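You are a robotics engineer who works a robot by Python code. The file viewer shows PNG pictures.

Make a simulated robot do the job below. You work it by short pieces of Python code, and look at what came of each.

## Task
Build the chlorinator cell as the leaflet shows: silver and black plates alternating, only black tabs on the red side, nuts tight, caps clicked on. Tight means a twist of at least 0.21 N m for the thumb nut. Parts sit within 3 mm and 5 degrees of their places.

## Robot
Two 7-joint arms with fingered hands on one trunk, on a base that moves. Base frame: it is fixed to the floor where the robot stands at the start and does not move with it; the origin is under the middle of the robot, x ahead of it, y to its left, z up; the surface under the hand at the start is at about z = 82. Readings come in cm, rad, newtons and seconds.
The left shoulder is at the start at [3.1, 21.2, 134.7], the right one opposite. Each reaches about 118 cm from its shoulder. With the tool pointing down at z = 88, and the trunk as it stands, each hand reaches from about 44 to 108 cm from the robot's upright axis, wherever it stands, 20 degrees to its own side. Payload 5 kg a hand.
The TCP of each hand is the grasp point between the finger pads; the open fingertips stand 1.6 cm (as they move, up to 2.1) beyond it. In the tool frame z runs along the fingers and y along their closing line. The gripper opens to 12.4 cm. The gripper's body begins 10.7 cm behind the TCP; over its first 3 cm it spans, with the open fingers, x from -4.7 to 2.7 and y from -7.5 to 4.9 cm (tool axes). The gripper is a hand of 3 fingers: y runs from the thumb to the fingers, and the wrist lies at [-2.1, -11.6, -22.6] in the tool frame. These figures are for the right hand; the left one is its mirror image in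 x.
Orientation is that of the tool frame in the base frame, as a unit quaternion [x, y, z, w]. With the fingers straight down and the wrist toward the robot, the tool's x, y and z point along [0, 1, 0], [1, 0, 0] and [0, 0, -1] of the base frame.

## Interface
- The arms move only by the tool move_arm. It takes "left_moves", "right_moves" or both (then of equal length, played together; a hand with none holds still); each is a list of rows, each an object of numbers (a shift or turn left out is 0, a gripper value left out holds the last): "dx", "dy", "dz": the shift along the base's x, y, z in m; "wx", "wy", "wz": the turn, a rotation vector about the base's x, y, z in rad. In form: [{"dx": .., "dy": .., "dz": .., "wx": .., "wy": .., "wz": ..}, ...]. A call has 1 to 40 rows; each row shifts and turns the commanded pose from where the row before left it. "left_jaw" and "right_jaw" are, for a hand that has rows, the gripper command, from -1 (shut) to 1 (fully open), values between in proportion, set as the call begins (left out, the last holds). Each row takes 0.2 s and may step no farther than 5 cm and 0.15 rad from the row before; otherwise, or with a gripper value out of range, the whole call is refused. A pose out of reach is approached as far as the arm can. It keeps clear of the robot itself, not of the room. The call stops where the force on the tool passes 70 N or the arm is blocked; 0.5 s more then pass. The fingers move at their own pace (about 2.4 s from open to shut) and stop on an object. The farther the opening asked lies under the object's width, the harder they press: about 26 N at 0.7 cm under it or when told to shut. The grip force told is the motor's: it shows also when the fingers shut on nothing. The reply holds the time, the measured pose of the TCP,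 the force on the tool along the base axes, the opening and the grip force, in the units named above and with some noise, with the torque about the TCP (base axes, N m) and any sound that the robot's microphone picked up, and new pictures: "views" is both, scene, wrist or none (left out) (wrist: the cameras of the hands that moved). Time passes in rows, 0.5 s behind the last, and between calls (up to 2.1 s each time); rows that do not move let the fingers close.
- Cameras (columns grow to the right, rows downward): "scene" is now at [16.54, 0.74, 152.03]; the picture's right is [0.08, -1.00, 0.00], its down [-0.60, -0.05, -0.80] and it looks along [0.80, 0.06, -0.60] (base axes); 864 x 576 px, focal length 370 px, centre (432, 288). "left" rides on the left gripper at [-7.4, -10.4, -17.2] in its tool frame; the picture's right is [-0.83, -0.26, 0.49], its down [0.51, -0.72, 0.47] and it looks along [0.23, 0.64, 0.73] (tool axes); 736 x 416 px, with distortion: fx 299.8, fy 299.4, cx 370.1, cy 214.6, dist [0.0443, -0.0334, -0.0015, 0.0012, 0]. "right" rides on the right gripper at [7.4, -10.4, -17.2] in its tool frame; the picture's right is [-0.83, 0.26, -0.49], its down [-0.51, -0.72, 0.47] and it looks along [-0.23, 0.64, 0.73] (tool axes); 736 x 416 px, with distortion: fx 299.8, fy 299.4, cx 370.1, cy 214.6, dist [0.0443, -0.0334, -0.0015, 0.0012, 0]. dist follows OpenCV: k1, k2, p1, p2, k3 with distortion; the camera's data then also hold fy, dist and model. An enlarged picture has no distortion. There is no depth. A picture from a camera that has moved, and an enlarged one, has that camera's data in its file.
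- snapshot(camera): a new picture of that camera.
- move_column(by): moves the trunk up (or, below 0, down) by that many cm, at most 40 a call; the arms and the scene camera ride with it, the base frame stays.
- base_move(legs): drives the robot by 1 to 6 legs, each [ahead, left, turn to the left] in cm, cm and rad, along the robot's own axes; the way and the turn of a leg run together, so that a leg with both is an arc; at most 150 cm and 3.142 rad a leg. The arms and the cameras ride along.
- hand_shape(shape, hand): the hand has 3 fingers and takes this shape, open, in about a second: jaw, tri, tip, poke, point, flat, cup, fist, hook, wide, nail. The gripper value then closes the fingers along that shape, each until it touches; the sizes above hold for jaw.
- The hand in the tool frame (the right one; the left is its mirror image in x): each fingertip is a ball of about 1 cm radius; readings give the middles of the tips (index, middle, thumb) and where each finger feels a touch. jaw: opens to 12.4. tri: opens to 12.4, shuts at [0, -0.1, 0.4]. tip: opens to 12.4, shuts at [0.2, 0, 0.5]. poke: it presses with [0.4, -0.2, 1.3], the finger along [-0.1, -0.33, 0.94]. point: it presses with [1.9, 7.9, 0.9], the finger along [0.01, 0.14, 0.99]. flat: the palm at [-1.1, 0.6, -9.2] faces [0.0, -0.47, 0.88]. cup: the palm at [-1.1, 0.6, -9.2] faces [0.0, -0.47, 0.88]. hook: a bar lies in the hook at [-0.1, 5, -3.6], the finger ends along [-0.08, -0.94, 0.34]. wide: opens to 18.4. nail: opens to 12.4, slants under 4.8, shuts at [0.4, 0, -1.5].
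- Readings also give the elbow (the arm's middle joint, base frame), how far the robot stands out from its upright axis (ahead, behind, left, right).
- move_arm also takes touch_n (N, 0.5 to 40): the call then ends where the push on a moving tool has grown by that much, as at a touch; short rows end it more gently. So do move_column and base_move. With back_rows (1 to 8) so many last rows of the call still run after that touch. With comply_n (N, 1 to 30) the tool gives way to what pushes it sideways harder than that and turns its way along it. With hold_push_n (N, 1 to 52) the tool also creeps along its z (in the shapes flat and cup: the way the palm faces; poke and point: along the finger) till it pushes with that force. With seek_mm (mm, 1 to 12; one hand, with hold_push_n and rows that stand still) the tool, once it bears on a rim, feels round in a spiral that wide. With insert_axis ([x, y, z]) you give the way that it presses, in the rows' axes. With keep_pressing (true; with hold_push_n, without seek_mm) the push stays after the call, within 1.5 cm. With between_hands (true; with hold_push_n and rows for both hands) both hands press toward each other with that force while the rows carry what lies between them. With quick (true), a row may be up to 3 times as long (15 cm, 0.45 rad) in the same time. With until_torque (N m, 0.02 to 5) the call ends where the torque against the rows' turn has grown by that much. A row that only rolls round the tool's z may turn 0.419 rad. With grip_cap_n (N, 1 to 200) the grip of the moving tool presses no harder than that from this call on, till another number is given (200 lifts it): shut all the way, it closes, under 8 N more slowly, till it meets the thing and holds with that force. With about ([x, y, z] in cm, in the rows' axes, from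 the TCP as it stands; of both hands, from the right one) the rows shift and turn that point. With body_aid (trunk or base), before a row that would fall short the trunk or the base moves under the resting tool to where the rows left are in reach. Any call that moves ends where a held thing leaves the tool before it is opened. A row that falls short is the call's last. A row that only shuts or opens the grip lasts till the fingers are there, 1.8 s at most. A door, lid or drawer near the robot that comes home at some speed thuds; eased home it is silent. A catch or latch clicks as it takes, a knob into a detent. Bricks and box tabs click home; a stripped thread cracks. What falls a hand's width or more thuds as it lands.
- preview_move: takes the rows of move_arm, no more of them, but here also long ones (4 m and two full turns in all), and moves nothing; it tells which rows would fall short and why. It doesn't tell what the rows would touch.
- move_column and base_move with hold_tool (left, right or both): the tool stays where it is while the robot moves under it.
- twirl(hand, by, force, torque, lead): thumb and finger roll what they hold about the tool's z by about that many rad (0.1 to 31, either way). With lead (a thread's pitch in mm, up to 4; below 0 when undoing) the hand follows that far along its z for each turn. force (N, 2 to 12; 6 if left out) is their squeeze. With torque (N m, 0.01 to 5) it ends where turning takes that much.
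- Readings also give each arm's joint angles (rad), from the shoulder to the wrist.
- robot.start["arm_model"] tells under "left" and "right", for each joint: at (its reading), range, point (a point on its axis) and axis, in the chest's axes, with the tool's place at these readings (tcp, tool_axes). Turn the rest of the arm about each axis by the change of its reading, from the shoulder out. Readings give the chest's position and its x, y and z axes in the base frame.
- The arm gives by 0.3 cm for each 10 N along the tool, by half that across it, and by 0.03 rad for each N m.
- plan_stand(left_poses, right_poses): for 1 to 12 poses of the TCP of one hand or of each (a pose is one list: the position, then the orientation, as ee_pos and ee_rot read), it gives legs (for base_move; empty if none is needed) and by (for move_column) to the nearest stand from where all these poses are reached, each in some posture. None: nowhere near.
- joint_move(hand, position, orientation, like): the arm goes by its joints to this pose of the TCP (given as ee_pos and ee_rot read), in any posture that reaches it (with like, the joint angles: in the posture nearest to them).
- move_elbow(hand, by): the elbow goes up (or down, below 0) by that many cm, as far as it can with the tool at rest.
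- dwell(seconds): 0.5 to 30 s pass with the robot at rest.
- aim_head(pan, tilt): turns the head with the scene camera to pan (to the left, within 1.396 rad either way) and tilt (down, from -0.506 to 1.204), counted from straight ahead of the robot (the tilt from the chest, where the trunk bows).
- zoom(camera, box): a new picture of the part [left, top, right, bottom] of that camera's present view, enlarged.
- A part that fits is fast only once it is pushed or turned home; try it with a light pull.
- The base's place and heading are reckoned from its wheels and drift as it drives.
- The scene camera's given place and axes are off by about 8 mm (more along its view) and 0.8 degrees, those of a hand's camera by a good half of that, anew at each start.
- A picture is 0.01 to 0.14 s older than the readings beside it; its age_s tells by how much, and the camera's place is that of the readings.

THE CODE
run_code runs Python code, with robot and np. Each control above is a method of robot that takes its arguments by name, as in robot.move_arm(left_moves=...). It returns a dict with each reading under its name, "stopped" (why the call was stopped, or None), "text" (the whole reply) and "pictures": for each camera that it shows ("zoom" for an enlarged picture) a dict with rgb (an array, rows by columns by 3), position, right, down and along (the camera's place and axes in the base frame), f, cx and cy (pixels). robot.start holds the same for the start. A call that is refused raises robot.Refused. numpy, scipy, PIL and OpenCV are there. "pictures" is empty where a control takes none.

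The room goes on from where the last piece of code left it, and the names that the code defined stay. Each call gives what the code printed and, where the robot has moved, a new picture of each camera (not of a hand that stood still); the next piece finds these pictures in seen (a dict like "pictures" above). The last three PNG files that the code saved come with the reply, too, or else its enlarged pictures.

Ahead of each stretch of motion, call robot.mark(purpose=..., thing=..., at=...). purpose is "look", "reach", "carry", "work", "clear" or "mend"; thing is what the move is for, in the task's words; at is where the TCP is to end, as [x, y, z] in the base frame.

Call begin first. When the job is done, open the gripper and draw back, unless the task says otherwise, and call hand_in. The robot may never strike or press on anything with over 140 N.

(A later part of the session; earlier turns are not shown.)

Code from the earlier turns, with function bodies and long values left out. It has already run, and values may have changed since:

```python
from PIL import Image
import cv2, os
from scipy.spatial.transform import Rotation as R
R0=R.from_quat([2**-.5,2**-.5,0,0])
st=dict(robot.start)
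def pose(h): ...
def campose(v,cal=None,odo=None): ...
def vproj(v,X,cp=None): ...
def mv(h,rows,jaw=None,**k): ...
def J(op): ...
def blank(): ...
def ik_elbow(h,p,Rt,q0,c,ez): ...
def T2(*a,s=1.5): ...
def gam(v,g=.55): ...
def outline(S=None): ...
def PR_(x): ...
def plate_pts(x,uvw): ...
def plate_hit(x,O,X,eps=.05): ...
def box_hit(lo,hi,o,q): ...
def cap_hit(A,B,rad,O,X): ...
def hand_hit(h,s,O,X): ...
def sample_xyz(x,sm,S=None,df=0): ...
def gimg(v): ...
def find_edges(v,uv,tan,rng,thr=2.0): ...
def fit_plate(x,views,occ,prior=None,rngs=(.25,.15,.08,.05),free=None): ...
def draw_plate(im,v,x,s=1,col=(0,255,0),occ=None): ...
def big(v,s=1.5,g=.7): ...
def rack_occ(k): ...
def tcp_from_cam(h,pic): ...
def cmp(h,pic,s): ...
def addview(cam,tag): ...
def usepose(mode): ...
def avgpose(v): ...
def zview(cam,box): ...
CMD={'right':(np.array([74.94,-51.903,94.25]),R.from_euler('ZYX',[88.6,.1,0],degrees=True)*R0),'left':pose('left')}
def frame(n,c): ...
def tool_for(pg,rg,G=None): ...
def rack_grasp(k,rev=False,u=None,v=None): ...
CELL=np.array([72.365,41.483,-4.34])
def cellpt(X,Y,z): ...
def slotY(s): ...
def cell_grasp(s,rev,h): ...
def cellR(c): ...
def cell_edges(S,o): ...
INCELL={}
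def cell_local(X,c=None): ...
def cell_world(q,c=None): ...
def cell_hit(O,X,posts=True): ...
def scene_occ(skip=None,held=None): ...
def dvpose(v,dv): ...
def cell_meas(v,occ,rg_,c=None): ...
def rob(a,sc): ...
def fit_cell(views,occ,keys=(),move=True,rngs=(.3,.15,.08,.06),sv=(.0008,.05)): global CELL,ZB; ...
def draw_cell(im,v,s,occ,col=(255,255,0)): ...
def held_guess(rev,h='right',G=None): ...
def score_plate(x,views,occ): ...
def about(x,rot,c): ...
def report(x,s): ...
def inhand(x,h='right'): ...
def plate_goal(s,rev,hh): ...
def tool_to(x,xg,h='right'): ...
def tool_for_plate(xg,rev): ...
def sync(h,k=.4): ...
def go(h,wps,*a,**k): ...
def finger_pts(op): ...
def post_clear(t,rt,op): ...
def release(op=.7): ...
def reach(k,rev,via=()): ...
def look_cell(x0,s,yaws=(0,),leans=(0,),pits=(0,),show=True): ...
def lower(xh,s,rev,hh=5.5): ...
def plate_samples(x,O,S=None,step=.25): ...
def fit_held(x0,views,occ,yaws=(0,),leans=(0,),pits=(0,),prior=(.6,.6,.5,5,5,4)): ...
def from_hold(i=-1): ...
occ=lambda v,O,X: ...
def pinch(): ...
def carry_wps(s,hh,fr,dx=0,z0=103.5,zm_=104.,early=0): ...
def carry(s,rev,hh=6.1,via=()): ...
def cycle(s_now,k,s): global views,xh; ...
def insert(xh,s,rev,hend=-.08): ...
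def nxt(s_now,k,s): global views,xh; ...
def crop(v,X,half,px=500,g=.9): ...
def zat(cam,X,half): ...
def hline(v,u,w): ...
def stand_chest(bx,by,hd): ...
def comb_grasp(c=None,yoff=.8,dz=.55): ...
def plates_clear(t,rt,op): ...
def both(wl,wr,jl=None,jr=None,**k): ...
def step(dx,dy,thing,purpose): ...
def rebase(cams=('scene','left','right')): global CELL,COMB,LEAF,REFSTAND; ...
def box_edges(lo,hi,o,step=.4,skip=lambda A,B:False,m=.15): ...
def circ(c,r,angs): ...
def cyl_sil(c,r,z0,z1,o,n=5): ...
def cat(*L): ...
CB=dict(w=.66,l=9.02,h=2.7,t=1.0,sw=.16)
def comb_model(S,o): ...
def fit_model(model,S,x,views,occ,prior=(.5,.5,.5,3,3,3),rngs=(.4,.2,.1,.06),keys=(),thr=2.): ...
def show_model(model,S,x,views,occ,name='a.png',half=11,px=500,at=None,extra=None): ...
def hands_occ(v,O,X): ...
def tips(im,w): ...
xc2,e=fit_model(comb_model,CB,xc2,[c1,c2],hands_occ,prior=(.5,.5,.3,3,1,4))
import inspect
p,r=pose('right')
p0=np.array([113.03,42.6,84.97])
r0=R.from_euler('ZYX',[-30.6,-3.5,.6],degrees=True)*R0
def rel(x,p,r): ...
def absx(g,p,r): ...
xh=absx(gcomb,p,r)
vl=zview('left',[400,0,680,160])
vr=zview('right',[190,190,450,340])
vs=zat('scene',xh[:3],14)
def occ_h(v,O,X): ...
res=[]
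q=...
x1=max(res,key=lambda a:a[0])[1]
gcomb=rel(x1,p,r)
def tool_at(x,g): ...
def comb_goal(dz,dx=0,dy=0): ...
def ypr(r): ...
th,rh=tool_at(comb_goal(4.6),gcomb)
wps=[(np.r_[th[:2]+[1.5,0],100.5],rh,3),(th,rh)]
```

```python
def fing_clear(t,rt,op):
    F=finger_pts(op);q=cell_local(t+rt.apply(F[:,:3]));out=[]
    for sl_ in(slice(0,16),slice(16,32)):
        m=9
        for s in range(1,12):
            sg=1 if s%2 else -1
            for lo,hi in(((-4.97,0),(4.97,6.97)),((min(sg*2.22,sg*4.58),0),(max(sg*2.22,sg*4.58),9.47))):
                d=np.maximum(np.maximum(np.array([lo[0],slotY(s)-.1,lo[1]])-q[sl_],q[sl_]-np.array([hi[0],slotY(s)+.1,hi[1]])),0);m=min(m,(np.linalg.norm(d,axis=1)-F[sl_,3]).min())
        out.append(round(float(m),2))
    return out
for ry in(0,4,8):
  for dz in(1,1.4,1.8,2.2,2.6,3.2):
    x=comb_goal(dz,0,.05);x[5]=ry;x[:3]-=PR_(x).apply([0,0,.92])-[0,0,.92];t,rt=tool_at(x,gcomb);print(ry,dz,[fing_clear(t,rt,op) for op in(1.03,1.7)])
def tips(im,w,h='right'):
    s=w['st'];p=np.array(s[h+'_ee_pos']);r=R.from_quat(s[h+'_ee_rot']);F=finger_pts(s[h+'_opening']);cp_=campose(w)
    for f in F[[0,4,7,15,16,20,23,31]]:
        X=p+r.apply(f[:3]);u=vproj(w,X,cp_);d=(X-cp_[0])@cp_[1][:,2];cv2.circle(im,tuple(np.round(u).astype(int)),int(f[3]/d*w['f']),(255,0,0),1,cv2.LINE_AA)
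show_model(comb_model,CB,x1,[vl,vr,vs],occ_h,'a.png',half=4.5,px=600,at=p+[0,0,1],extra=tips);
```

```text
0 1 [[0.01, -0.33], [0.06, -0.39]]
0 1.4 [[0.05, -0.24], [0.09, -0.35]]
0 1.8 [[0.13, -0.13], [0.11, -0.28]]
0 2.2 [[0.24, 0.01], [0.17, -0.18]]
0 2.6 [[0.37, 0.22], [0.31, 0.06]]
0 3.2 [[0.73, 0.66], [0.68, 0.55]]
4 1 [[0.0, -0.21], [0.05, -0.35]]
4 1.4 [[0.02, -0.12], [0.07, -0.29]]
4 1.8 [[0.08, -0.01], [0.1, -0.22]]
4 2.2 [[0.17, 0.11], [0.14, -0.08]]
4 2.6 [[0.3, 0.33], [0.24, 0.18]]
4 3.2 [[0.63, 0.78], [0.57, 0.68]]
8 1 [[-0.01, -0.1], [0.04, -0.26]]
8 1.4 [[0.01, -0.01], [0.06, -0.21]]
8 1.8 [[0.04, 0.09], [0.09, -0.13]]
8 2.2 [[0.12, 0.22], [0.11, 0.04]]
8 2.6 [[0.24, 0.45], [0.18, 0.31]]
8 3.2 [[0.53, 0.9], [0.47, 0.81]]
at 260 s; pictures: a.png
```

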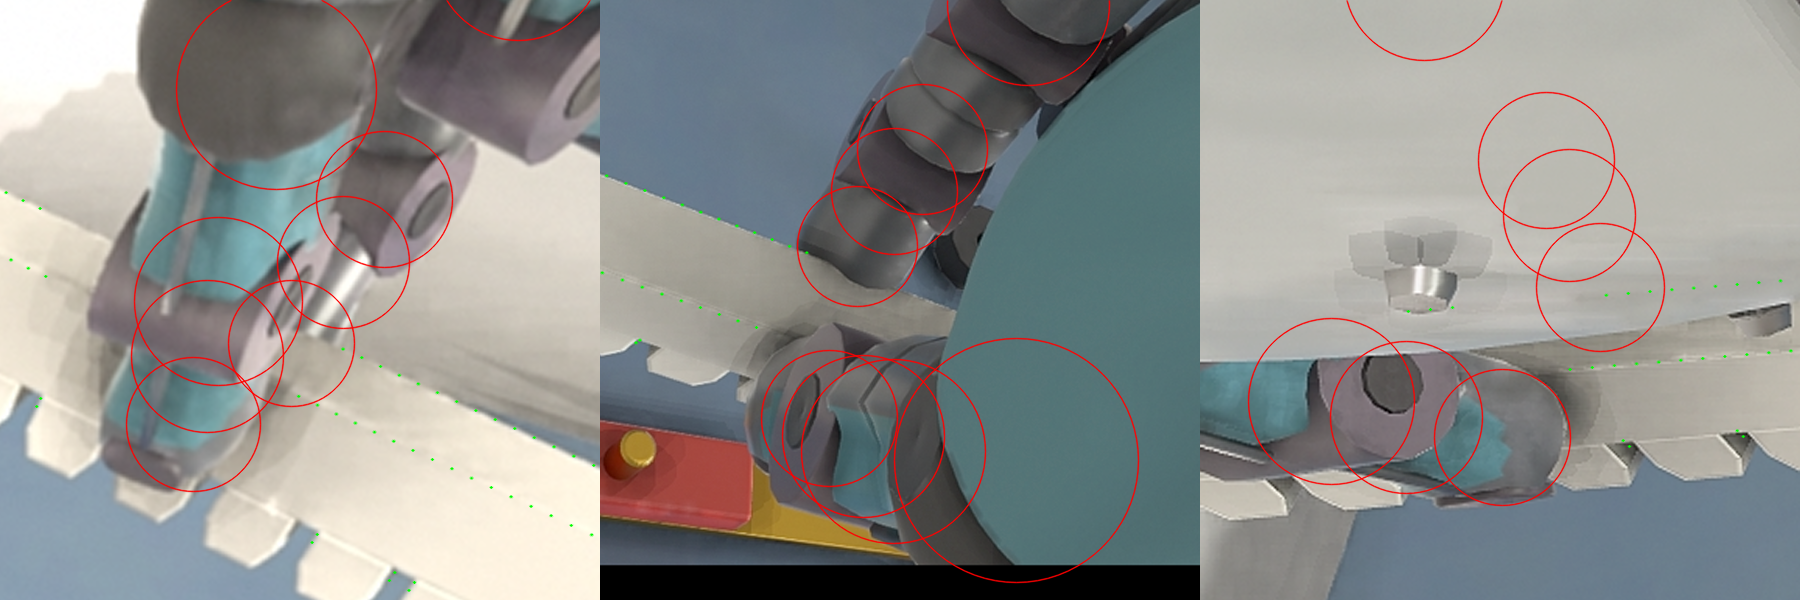

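```python
def comb_goal(dz,dx=0,dy=0,ry=3):
    x=np.r_[cell_world([dx,dy,5.65+dz]),CELL[2],0,ry];x[:3]-=PR_(x).apply([0,0,.92])-[0,0,.92];return x
th,rh=tool_at(comb_goal(3.0),gcomb)
wps=[(np.r_[th[:2]+[.6,0],100.3],rh,3),(th,rh)]
robot.mark(purpose='carry',thing='comb',at=th.tolist())
o=go('right',wps,v=3.2,hold=1)
p,r=pose('right');xh=absx(gcomb,p,r)
vl=zview('left',[370,50,630,290]);vr=zview('right',[150,150,560,380]);vs=zview('scene',[0,315,235,475])
for v in(vl,vr,vs): print(fit_cell([v],scene_occ(),move=False))
def occ_c(v,O,X): return scene_occ()(v,O,X)
x1,q=fit_model(comb_model,dict(CB),xh,[vl,vr,vs],occ_c,prior=(.3,.3,.3,2,2,2),rngs=(.25,.15,.08,.06));print(xh,x1,q,cell_local(x1[:3]),x1[3]-CELL[2])
show_model(comb_model,CB,x1,[vl,vr,vs],occ_c,'a.png',half=11,px=600);
```

```text
t 261.7 right [72.79 41.96 94.52] ypr [-14.52   2.13  -2.56] F [0.5, -0.5, -1.2] T [0.0, -0.01, 0.01] open 1.03 grip 26.3 q [1.473, 0.087, -1.517, 1.464, 0.677, -1.82, 1.89] elbow [65.24, -0.62, 119.21] right joints allow a turn about the tool's z of: [1.396, -4.363]
   err [0.037 0.304 0.136] [-0.176 -0.097 -0.335]
[(335, 0.014)]
[(200, 0.017)]
[(269, 0.007)]
[72.571 41.655 92.169 -4.822 -0.168  2.889] [72.365 41.544 92.007 -5.479 -0.484  8.349] [(123, 100), (69, 59), (91, 77)] [-0.228  0.174  8.625] -0.992310006957938
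at 262 s; pictures: scene, right, a.png
```

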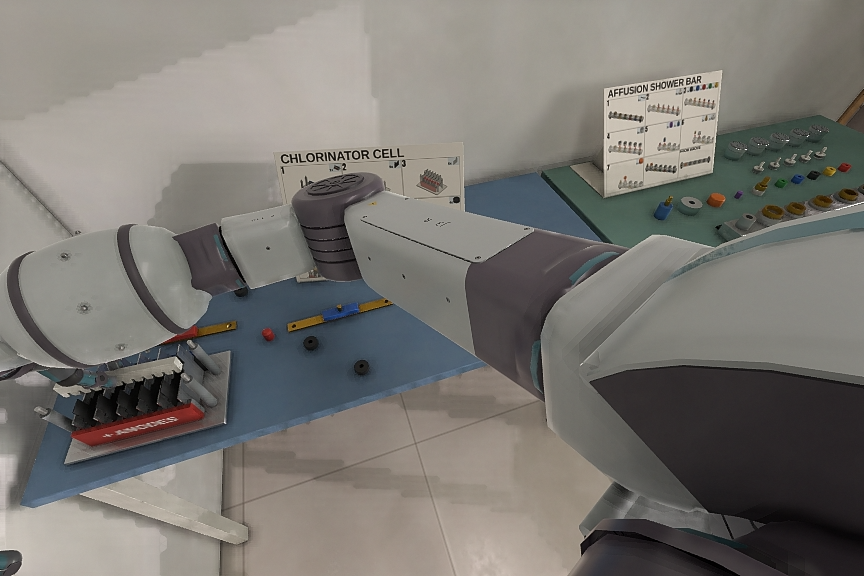

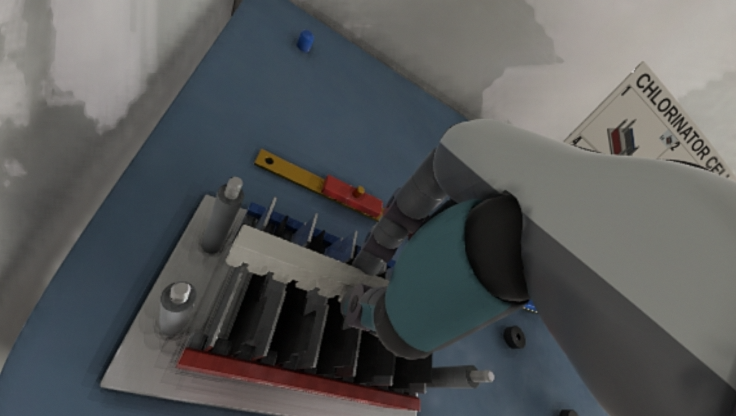

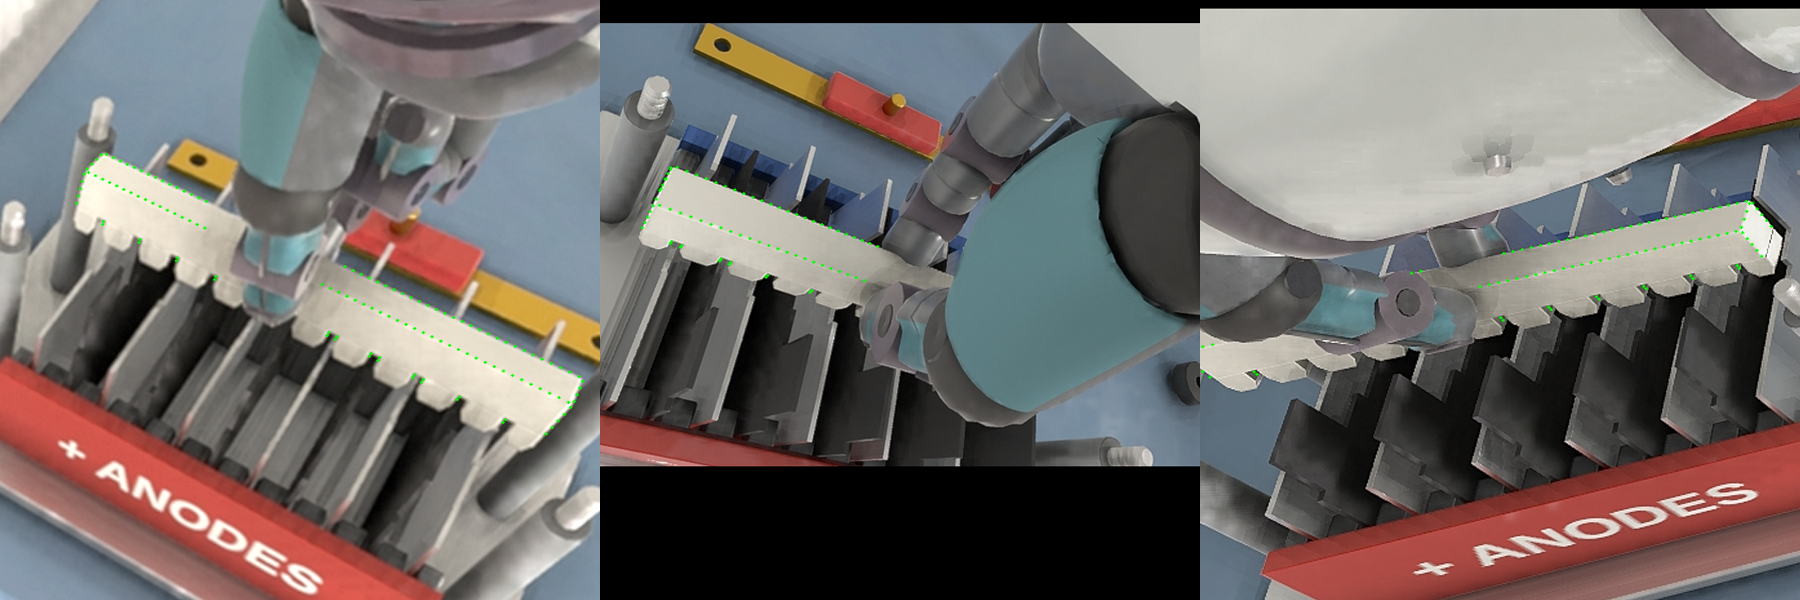

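```python
eL=plate_pts(x1,[0,8,1]);eR=plate_pts(x1,[0,-8,1])
v1=zat('scene',eR,5);v2=zat('right',eL,5);v3=zat('left',eL,5);v4=zat('left',eR,5)
for v,u in((v1,vs),(v2,vr),(v3,vl),(v4,vl)): v['dv']=u['dv'].copy()
print([u['dv']*[57,57,57,1,1,1] for u in(vl,vr,vs)])
x2,q=fit_model(comb_model,dict(CB),x1,[vl,vr,vs,v1,v2,v3,v4],occ_c,prior=(.3,.3,.3,2,2,4),rngs=(.1,.06));print(x2,q)
a=show_model(comb_model,CB,x2,[v1,v4],occ_c,None,half=3.2,px=700,at=eR);b=show_model(comb_model,CB,x2,[v2,v3],occ_c,None,half=3.2,px=700,at=eL)
Image.fromarray(np.vstack([a,b])).save('a.png')
```

```text
[array([-0.02 ,  0.018,  0.04 ,  0.013, -0.038, -0.105]), array([ 0.026,  0.012, -0.025,  0.047, -0.103, -0.04 ]), array([ 0.012, -0.008,  0.009,  0.019,  0.001,  0.009])]
[72.345 41.546 92.012 -5.407 -0.423  8.688] [(123, 97), (70, 62), (91, 77), (41, 35), (67, 61), (29, 23), (33, 22)]
at 262 s; pictures: a.png
```

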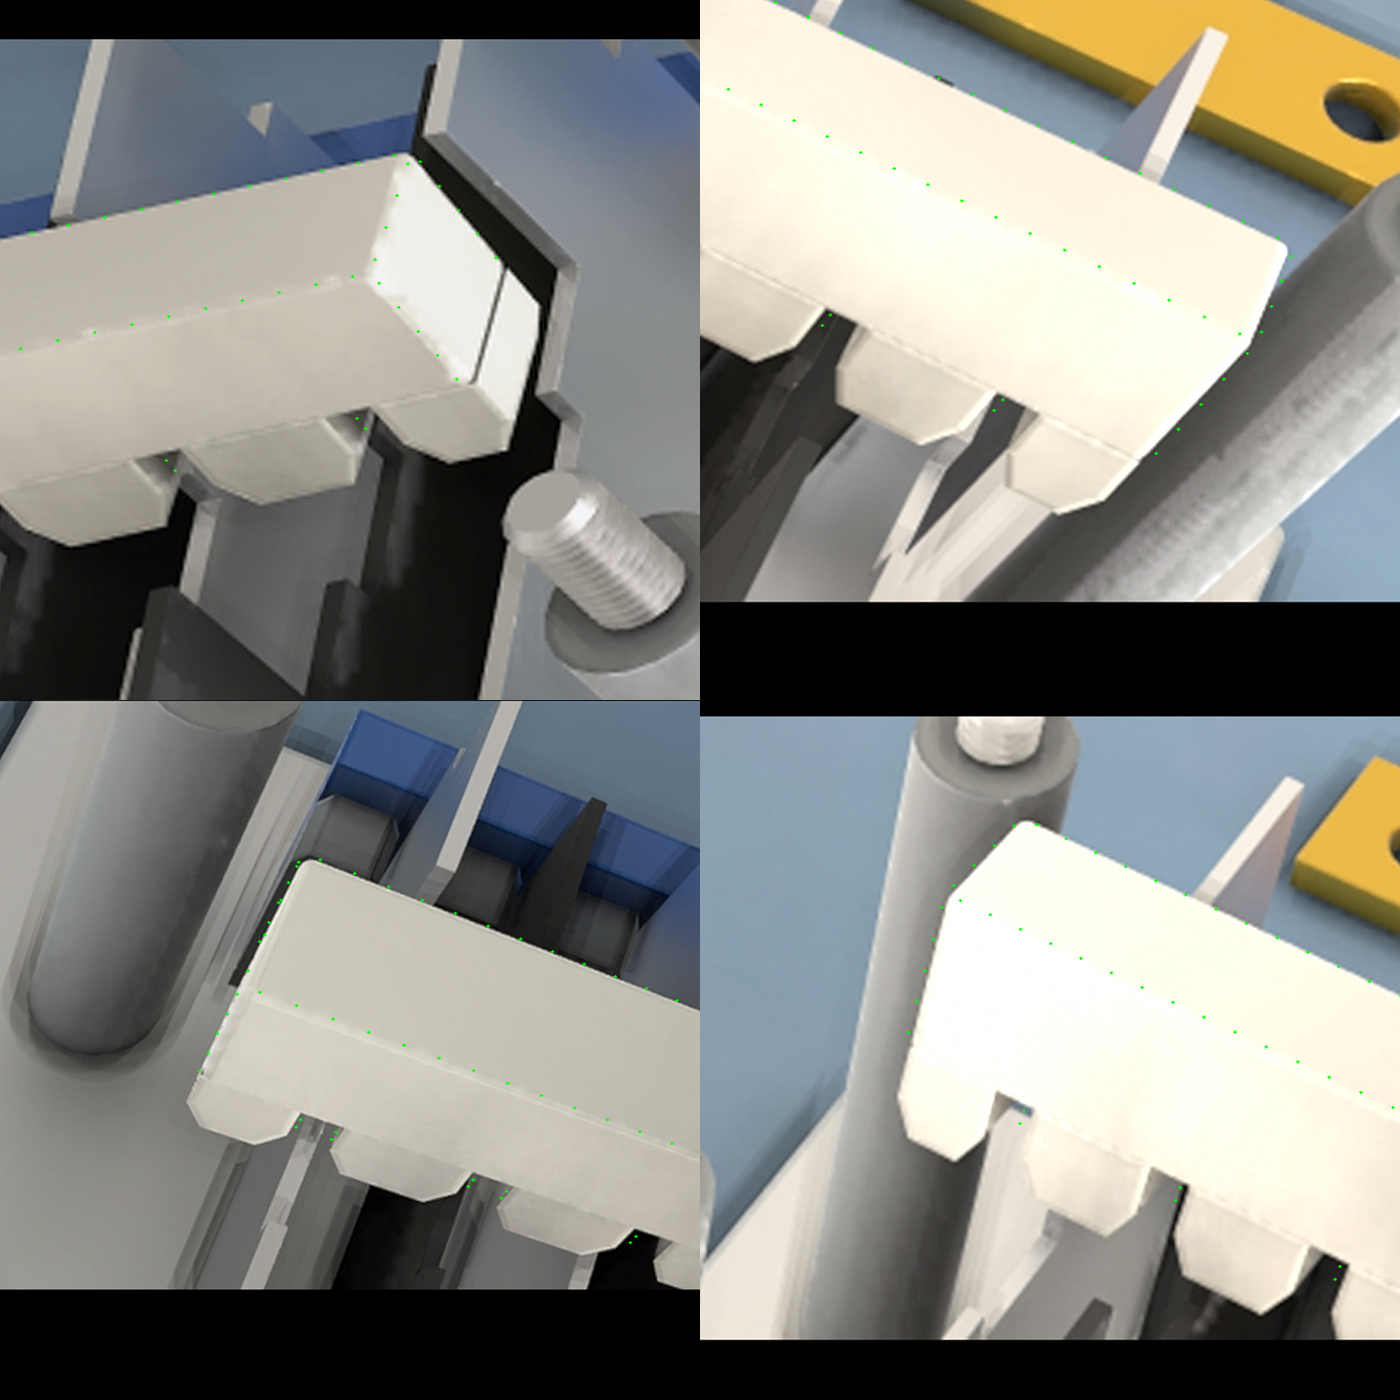

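```python
def comb_model(S,o):
    e=box_edges((-S['w'],-S['l'],S['t']),(S['w'],S['l'],S['h']),o,step=.3,skip=lambda A,B: A[2]==B[2]==S['t'])
    sx=np.sign(o[0]);Pp=[np.array([sx*S['w'],(k+.5)*1.6+d,0]) for k in range(-5,5) for d in(-.2,0,.2)]
    P2=[np.array([sx*S['w'],k*1.6+d,S['t']]) for k in range(-5,6) for d in(-.06,.06)]
    return cat(e,(Pp,[np.array([0,1,0.])]*len(Pp)),(P2,[np.array([0,1,0.])]*len(P2)))
S=dict(CB);VV=[vl,vr,vs,v1,v2,v3,v4]
x2,q=fit_model(comb_model,S,x2,VV,occ_c,prior=(.3,.3,.3,2,2,4),rngs=(.2,.1,.06),keys=('l','h','t','w'));print(x2,q,S)
print(cell_local(plate_pts(x2,[[0,8,.92],[0,0,.92],[0,-8,.92]])))
a=show_model(comb_model,S,x2,[v1,v4],occ_c,None,half=3.2,px=700,at=eR);b=show_model(comb_model,S,x2,[v2,v3],occ_c,None,half=3.2,px=700,at=eL)
Image.fromarray(np.vstack([a,b])).save('a.png')
```

```text
[72.451 41.548 91.867 -5.235 -0.21   6.292] [(145, 106), (78, 74), (120, 106), (50, 48), (70, 68), (37, 37), (44, 44)] {'w': 0.6874028285039759, 'l': 9.082750479353372, 'h': 2.737790367660666, 't': 0.9677104989531021, 'sw': 0.16}
[[ 0.062  8.186  9.371]
 [-0.042  0.187  9.4  ]
 [-0.147 -7.812  9.43 ]]
at 262 s; pictures: a.png
```

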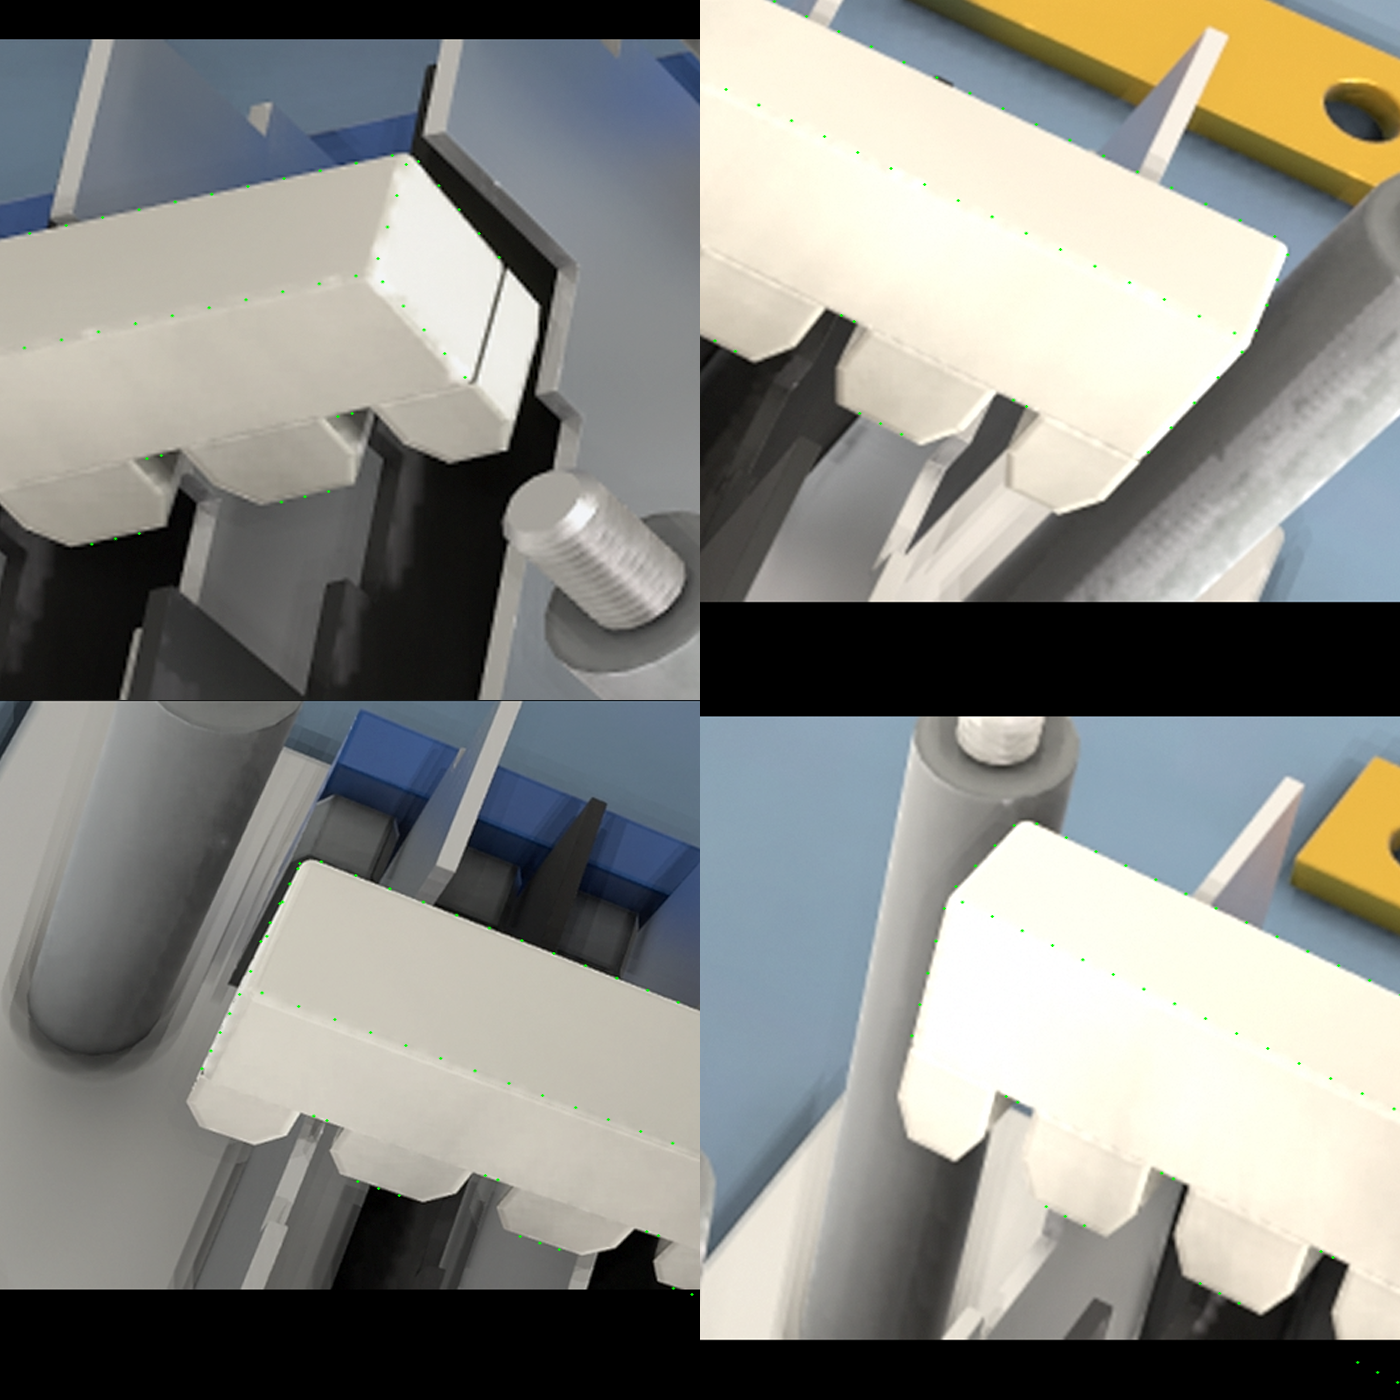

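```python
CB.update(w=.7,h=2.75,t=1.0,l=9.09)
x2,q=fit_model(comb_model,dict(CB),x2,VV,occ_c,prior=(.3,.3,.3,2,2,4),rngs=(.1,.06));print(x2,q)
print(cell_local(plate_pts(x2,[[0,8,1],[0,0,1],[0,-8,1]])))
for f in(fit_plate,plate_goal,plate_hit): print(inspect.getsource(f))
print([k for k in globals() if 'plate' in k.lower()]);print(globals().get('PS'))
```

```text
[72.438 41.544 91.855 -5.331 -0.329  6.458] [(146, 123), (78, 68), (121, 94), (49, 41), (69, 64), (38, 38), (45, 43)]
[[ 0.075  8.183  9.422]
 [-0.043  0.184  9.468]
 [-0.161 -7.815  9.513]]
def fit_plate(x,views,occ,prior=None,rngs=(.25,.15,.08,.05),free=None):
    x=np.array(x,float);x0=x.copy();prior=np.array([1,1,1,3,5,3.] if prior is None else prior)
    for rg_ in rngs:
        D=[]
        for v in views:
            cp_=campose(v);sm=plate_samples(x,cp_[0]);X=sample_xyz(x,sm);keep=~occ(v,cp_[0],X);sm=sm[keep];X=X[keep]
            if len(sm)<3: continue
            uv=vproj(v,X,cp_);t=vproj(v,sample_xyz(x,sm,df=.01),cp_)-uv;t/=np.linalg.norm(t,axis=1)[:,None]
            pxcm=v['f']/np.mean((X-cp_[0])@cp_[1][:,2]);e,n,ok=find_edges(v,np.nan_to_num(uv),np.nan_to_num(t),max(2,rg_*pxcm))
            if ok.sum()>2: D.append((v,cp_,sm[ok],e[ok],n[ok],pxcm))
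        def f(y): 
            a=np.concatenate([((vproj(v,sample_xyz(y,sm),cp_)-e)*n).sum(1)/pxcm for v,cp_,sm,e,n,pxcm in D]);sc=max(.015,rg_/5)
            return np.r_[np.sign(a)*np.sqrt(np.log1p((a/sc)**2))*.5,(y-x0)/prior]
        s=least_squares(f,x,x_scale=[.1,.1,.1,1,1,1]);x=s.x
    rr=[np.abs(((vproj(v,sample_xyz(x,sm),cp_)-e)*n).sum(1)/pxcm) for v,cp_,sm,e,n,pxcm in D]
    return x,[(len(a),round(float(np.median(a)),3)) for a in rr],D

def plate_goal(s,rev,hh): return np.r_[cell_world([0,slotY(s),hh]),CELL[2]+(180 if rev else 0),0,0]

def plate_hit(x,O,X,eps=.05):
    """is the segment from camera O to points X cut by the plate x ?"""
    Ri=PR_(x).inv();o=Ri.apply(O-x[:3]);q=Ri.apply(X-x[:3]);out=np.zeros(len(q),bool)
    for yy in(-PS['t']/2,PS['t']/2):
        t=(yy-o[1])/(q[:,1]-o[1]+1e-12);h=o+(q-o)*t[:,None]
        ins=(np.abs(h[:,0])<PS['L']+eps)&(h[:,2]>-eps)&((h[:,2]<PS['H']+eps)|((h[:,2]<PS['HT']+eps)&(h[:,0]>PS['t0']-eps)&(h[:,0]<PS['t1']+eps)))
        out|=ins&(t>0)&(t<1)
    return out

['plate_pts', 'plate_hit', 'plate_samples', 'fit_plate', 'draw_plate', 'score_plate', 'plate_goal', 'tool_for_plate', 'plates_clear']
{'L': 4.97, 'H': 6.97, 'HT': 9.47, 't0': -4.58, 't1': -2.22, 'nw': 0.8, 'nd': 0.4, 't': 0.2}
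at 262 s; pictures: none, as the robot has not moved
```

```python
def box_hit(x,lo,hi,O,X):
    Ri=PR_(x).inv();o=Ri.apply(O-x[:3]);d=Ri.apply(X-x[:3])-o
    t0=(np.array(lo)-o)/(d+1e-12);t1=(np.array(hi)-o)/(d+1e-12);a=np.minimum(t0,t1).max(1);b=np.maximum(t0,t1).min(1)
    return (a<b)&(a<1)&(b>0)
for s in range(1,12):
    oc=lambda v,O,X: scene_occ(skip=s)(v,O,X)|box_hit(x2,(-.8,-9.2,-.1),(.8,9.2,2.85),O,X)
    xp,q,_=fit_plate(INCELL[s],VV,oc,prior=[.2,.05,.03,.3,.7,.1],rngs=(.2,.1,.06))
    print(s,cell_local(plate_pts(xp,[0,0,6.8]))-[0,slotY(s),0],q)
blank()
```

```text
Traceback (most recent call last):
  File "code37", line 65, in fit_plate
    cp_=campose(v);sm=plate_samples(x,cp_[0]);X=sample_xyz(x,sm);keep=~occ(v,cp_[0],X);sm=sm[keep];X=X[keep]
                                                                       ~~~^^^^^^^^^^^^
  File "code103", line 6, in <lambda>
    oc=lambda v,O,X: scene_occ(skip=s)(v,O,X)|box_hit(x2,(-.8,-9.2,-.1),(.8,9.2,2.85),O,X)
                     ~~~~~~~~~~~~~~~~~^^^^^^^
  File "code49", line 40, in occ
    out=cell_hit(O,X)
  File "code49", line 31, in cell_hit
    a,b=sorted((sx*5.4,sx*5.97));out|=box_hit((a,-9.1,0),(b,9.1,4.93),o,q)
                                      ~~~~~~~^^^^^^^^^^^^^^^^^^^^^^^^^^^^^
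TypeError: box_hit() missing 1 required positional argument: 'X'
at 262 s; pictures: none, as the robot has not moved
```

```python
def box_hit(lo,hi,o,q):
    d=q-o;t0=(np.array(lo)-o)/(d+1e-12);t1=(np.array(hi)-o)/(d+1e-12);a=np.minimum(t0,t1).max(1);b=np.maximum(t0,t1).min(1)
    return (a<b)&(a<1)&(b>0)
def obox_hit(x,lo,hi,O,X):
    Ri=PR_(x).inv();return box_hit(lo,hi,Ri.apply(O-x[:3]),Ri.apply(X-x[:3]))
for s in range(1,12):
    oc=lambda v,O,X: scene_occ(skip=s)(v,O,X)|obox_hit(x2,(-.8,-9.2,-.1),(.8,9.2,2.85),O,X)
    xp,q,_=fit_plate(INCELL[s],VV,oc,prior=[.2,.05,.03,.3,.7,.1],rngs=(.2,.1,.06))
    print(s,cell_local(plate_pts(xp,[0,0,6.8]))-[0,slotY(s),0],q)
blank()
```

```text
1 [-0.045 -0.023  6.755] [(76, 0.034), (118, 0.004), (42, 0.007), (49, 0.004), (32, 0.008)]
2 [ 0.026 -0.009  6.752] [(96, 0.042), (114, 0.008), (83, 0.014), (26, 0.003), (7, 0.012)]
3 [0.065 0.038 6.771] [(64, 0.036), (97, 0.004), (45, 0.011), (47, 0.004)]
4 [ 0.076 -0.021  6.769] [(92, 0.025), (83, 0.01), (82, 0.011), (20, 0.002)]
5 [ 0.056 -0.128  6.791] [(79, 0.025), (81, 0.006), (48, 0.016), (10, 0.003)]
6 [-0.083 -0.001  6.774] [(99, 0.02), (45, 0.013), (86, 0.013)]
7 [0.036 0.016 6.783] [(108, 0.023), (31, 0.008), (63, 0.006), (8, 0.012)]
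8 [-0.074  0.023  6.762] [(108, 0.031), (27, 0.019), (80, 0.009), (15, 0.004)]
9 [0.028 0.001 6.746] [(105, 0.019), (65, 0.003), (24, 0.003), (28, 0.009)]
10 [ 0.069 -0.023  6.755] [(93, 0.016), (12, 0.03), (74, 0.019), (38, 0.012), (49, 0.019)]
11 [0.029 0.006 6.727] [(94, 0.014), (124, 0.005), (75, 0.006), (35, 0.006)]
at 262 s; pictures: a.png
```

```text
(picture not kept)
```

```python
print(pose('right')[0],CMD['right'][0],v2['st']['right_ee_pos'],vr['st']['right_ee_pos'])
p,r=pose('right');gcomb=rel(x2,p,r)
def comb_goal(dz,dx=0,dy=0,ry=3):
    x=np.r_[cell_world([dx,dy,5.55+dz]),CELL[2],0,ry];x[:3]-=PR_(x).apply([0,0,1.])-[0,0,1.];return x
wps=[(*tool_at(comb_goal(2.0,0,.06,4.5),gcomb),.4),tool_at(comb_goal(.75,0,.06,4.5),gcomb)]
robot.mark(purpose='carry',thing='comb',at=wps[-1][0].tolist())
o=go('right',wps,v=.4,touch_n=3,ramp=1)
p,r=pose('right');xh=absx(gcomb,p,r)
def look_comb(xh,prior=(.3,.3,.3,2,2,3)):
    global vl,vr,vs
    vl=zview('left',[370,50,630,290]);vr=zview('right',[150,150,560,380]);vs=zview('scene',[0,315,235,475])
    oc=lambda v,O,X: scene_occ()(v,O,X)|obox_hit(xh,(-.8,-9.2,-.1),(.8,9.2,2.85),O,X)
    print([fit_cell([v],oc,move=False) for v in(vl,vr,vs)])
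    x1,q=fit_model(comb_model,dict(CB),xh,[vl,vr,vs],occ_c,prior=prior,rngs=(.25,.15,.08,.06));print(xh,x1,q,x1[3]-CELL[2]);print(cell_local(plate_pts(x1,[[0,8,1],[0,0,1],[0,-8,1]])))
    show_model(comb_model,CB,x1,[vl,vr,vs],occ_c,'a.png',half=11,px=600);return x1
x3=look_comb(xh)
```

```text
[72.79 41.96 94.52] [72.766 41.762 94.431] [72.79, 41.96, 94.52] [72.79, 41.96, 94.52]
t 263.5 right [72.78 41.83 92.36] ypr [-13.49   0.25  -1.99] F [0.5, -0.5, 0.5] T [0.0, 0.01, 0.0] open 1.03 grip 25.6 q [1.452, 0.089, -1.545, 1.464, 0.627, -1.796, 1.901] elbow [65.28, -0.88, 118.33] right joints allow a turn about the tool's z of: [1.396, -4.363]
   err [ 0.021 -0.001 -0.001] [-0.063  0.025  0.166]
[[(354, 0.016)], [(194, 0.016)], [(259, 0.007)]]
[72.527 41.413 89.684 -4.321 -0.065  4.52 ] [72.627 41.462 89.825 -4.532 -0.164  2.33 ] [(142, 106), (81, 66), (114, 107)] -0.04560438640403408
[[ 0.086  8.116  7.42 ]
 [ 0.08   0.116  7.442]
 [ 0.073 -7.884  7.465]]
at 264 s; pictures: scene, right, a.png
```

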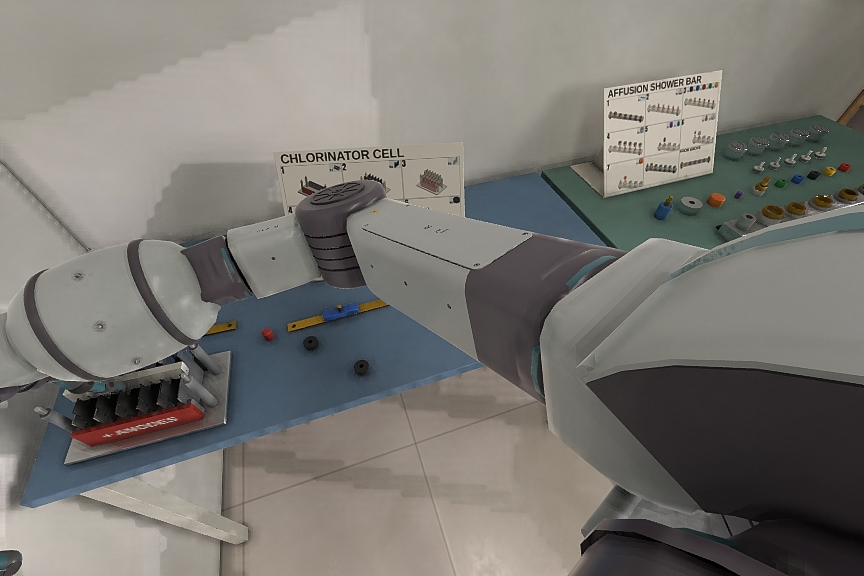

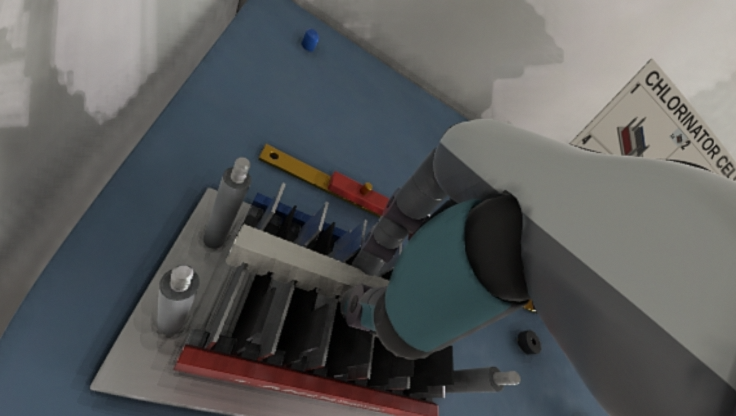

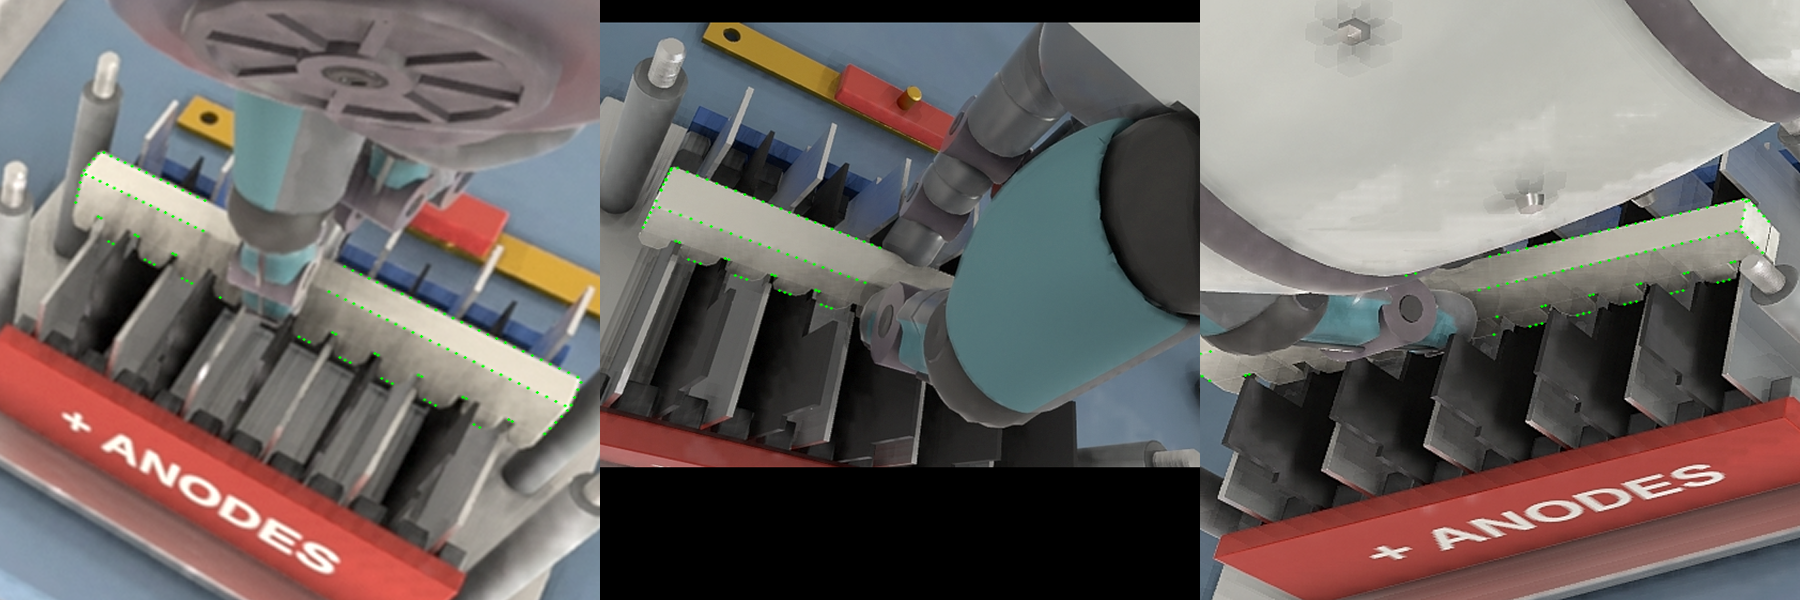

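```python
p,r=CMD['right'];d=cellR(CELL).apply([-.05,-.05,0])
wps=[(p+d+[0,0,-.3],r,0),(p+d+[0,0,-1.05],r)]
robot.mark(purpose='carry',thing='comb',at=wps[-1][0].tolist())
o=go('right',wps,v=.16,touch_n=3,ramp=0)
p,r=pose('right');xh=absx(gcomb,p,r);print(st.get('right_touch'))
x3=look_comb(xh)
```

```text
t 265.1 right [72.61 41.62 91.81] ypr [-13.49   0.25  -1.99] F [-0.4, 0.1, -0.3] T [0.02, -0.01, 0.01] open 1.02 grip 26.3 q [1.445, 0.089, -1.546, 1.463, 0.621, -1.791, 1.902] elbow [64.73, -0.97, 117.71] right joints allow a turn about the tool's z of: [1.396, -4.363] stopped in row 5 (right hand): the force on the tool changed by as much as was asked; the commanded pose now lies on the row's line, as far along as the tool got
[[0.35, 0.71, 0.45], None, [0.41, -0.85, 0.26]]
[[(357, 0.017)], [(197, 0.014)], [(253, 0.007)]]
[72.357 41.203 89.134 -4.321 -0.065  4.52 ] [72.532 41.41  89.276 -4.978 -0.31   2.361] [(137, 118), (83, 72), (95, 89)] -0.4914321419389136
[[ 0.059  8.059  6.851]
 [-0.01   0.059  6.894]
 [-0.079 -7.94   6.938]]
at 265 s; pictures: scene, right, a.png
```

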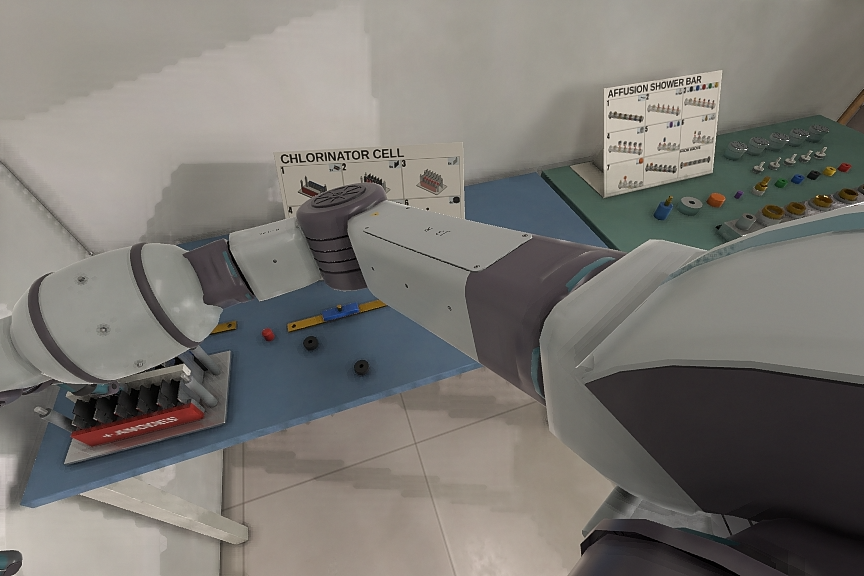

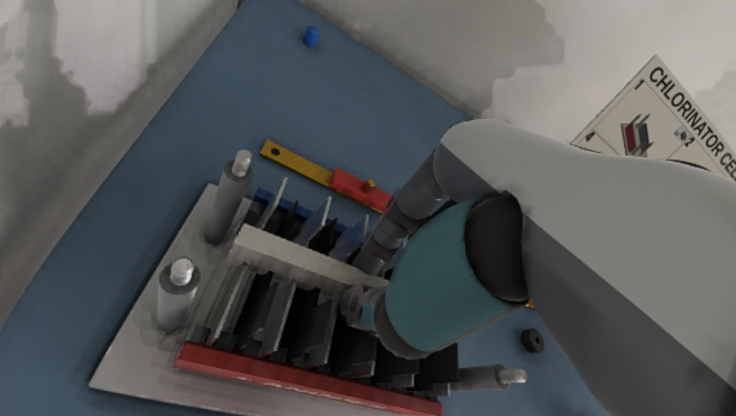

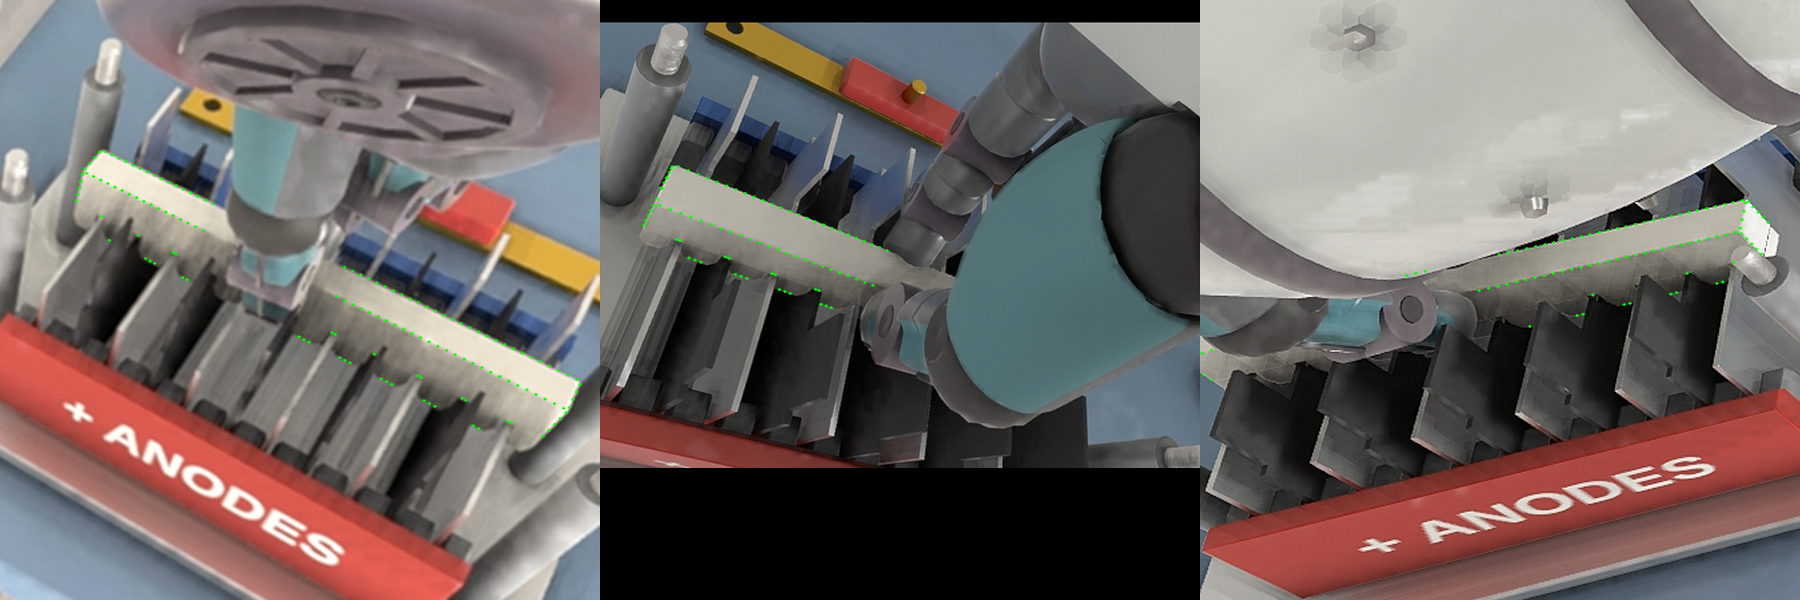

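```python
eL=plate_pts(x3,[-.7,6.5,1]);eR=plate_pts(x3,[-.7,-6.5,1])
v1=zat('scene',eR,5);v2=zat('right',eL,4);v3=zat('left',eL,4);v4=zat('left',eR,4)
for v,u in((v1,vs),(v2,vr),(v3,vl),(v4,vl)): v['dv']=u['dv'].copy()
x4,q=fit_model(comb_model,dict(CB),x3,[vl,vr,vs,v1,v2,v3,v4],occ_c,prior=(.3,.3,.3,2,2,4),rngs=(.1,.06));print(x4,q);print(cell_local(plate_pts(x4,[[0,8,1],[0,0,1],[0,-8,1]])))
a=show_model(comb_model,CB,x4,[v1,v4],occ_c,None,half=3.0,px=800,at=eR);b=show_model(comb_model,CB,x4,[v2,v3],occ_c,None,half=3.0,px=800,at=eL)
Image.fromarray(np.vstack([a,b])).save('a.png')
```

```text
[72.547 41.411 89.26  -4.995 -0.329  2.02 ] [(137, 123), (82, 70), (97, 77), (64, 58), (72, 68), (52, 52), (67, 64)]
[[ 0.07   8.061  6.832]
 [-0.001  0.061  6.878]
 [-0.072 -7.938  6.924]]
at 265 s; pictures: a.png
```

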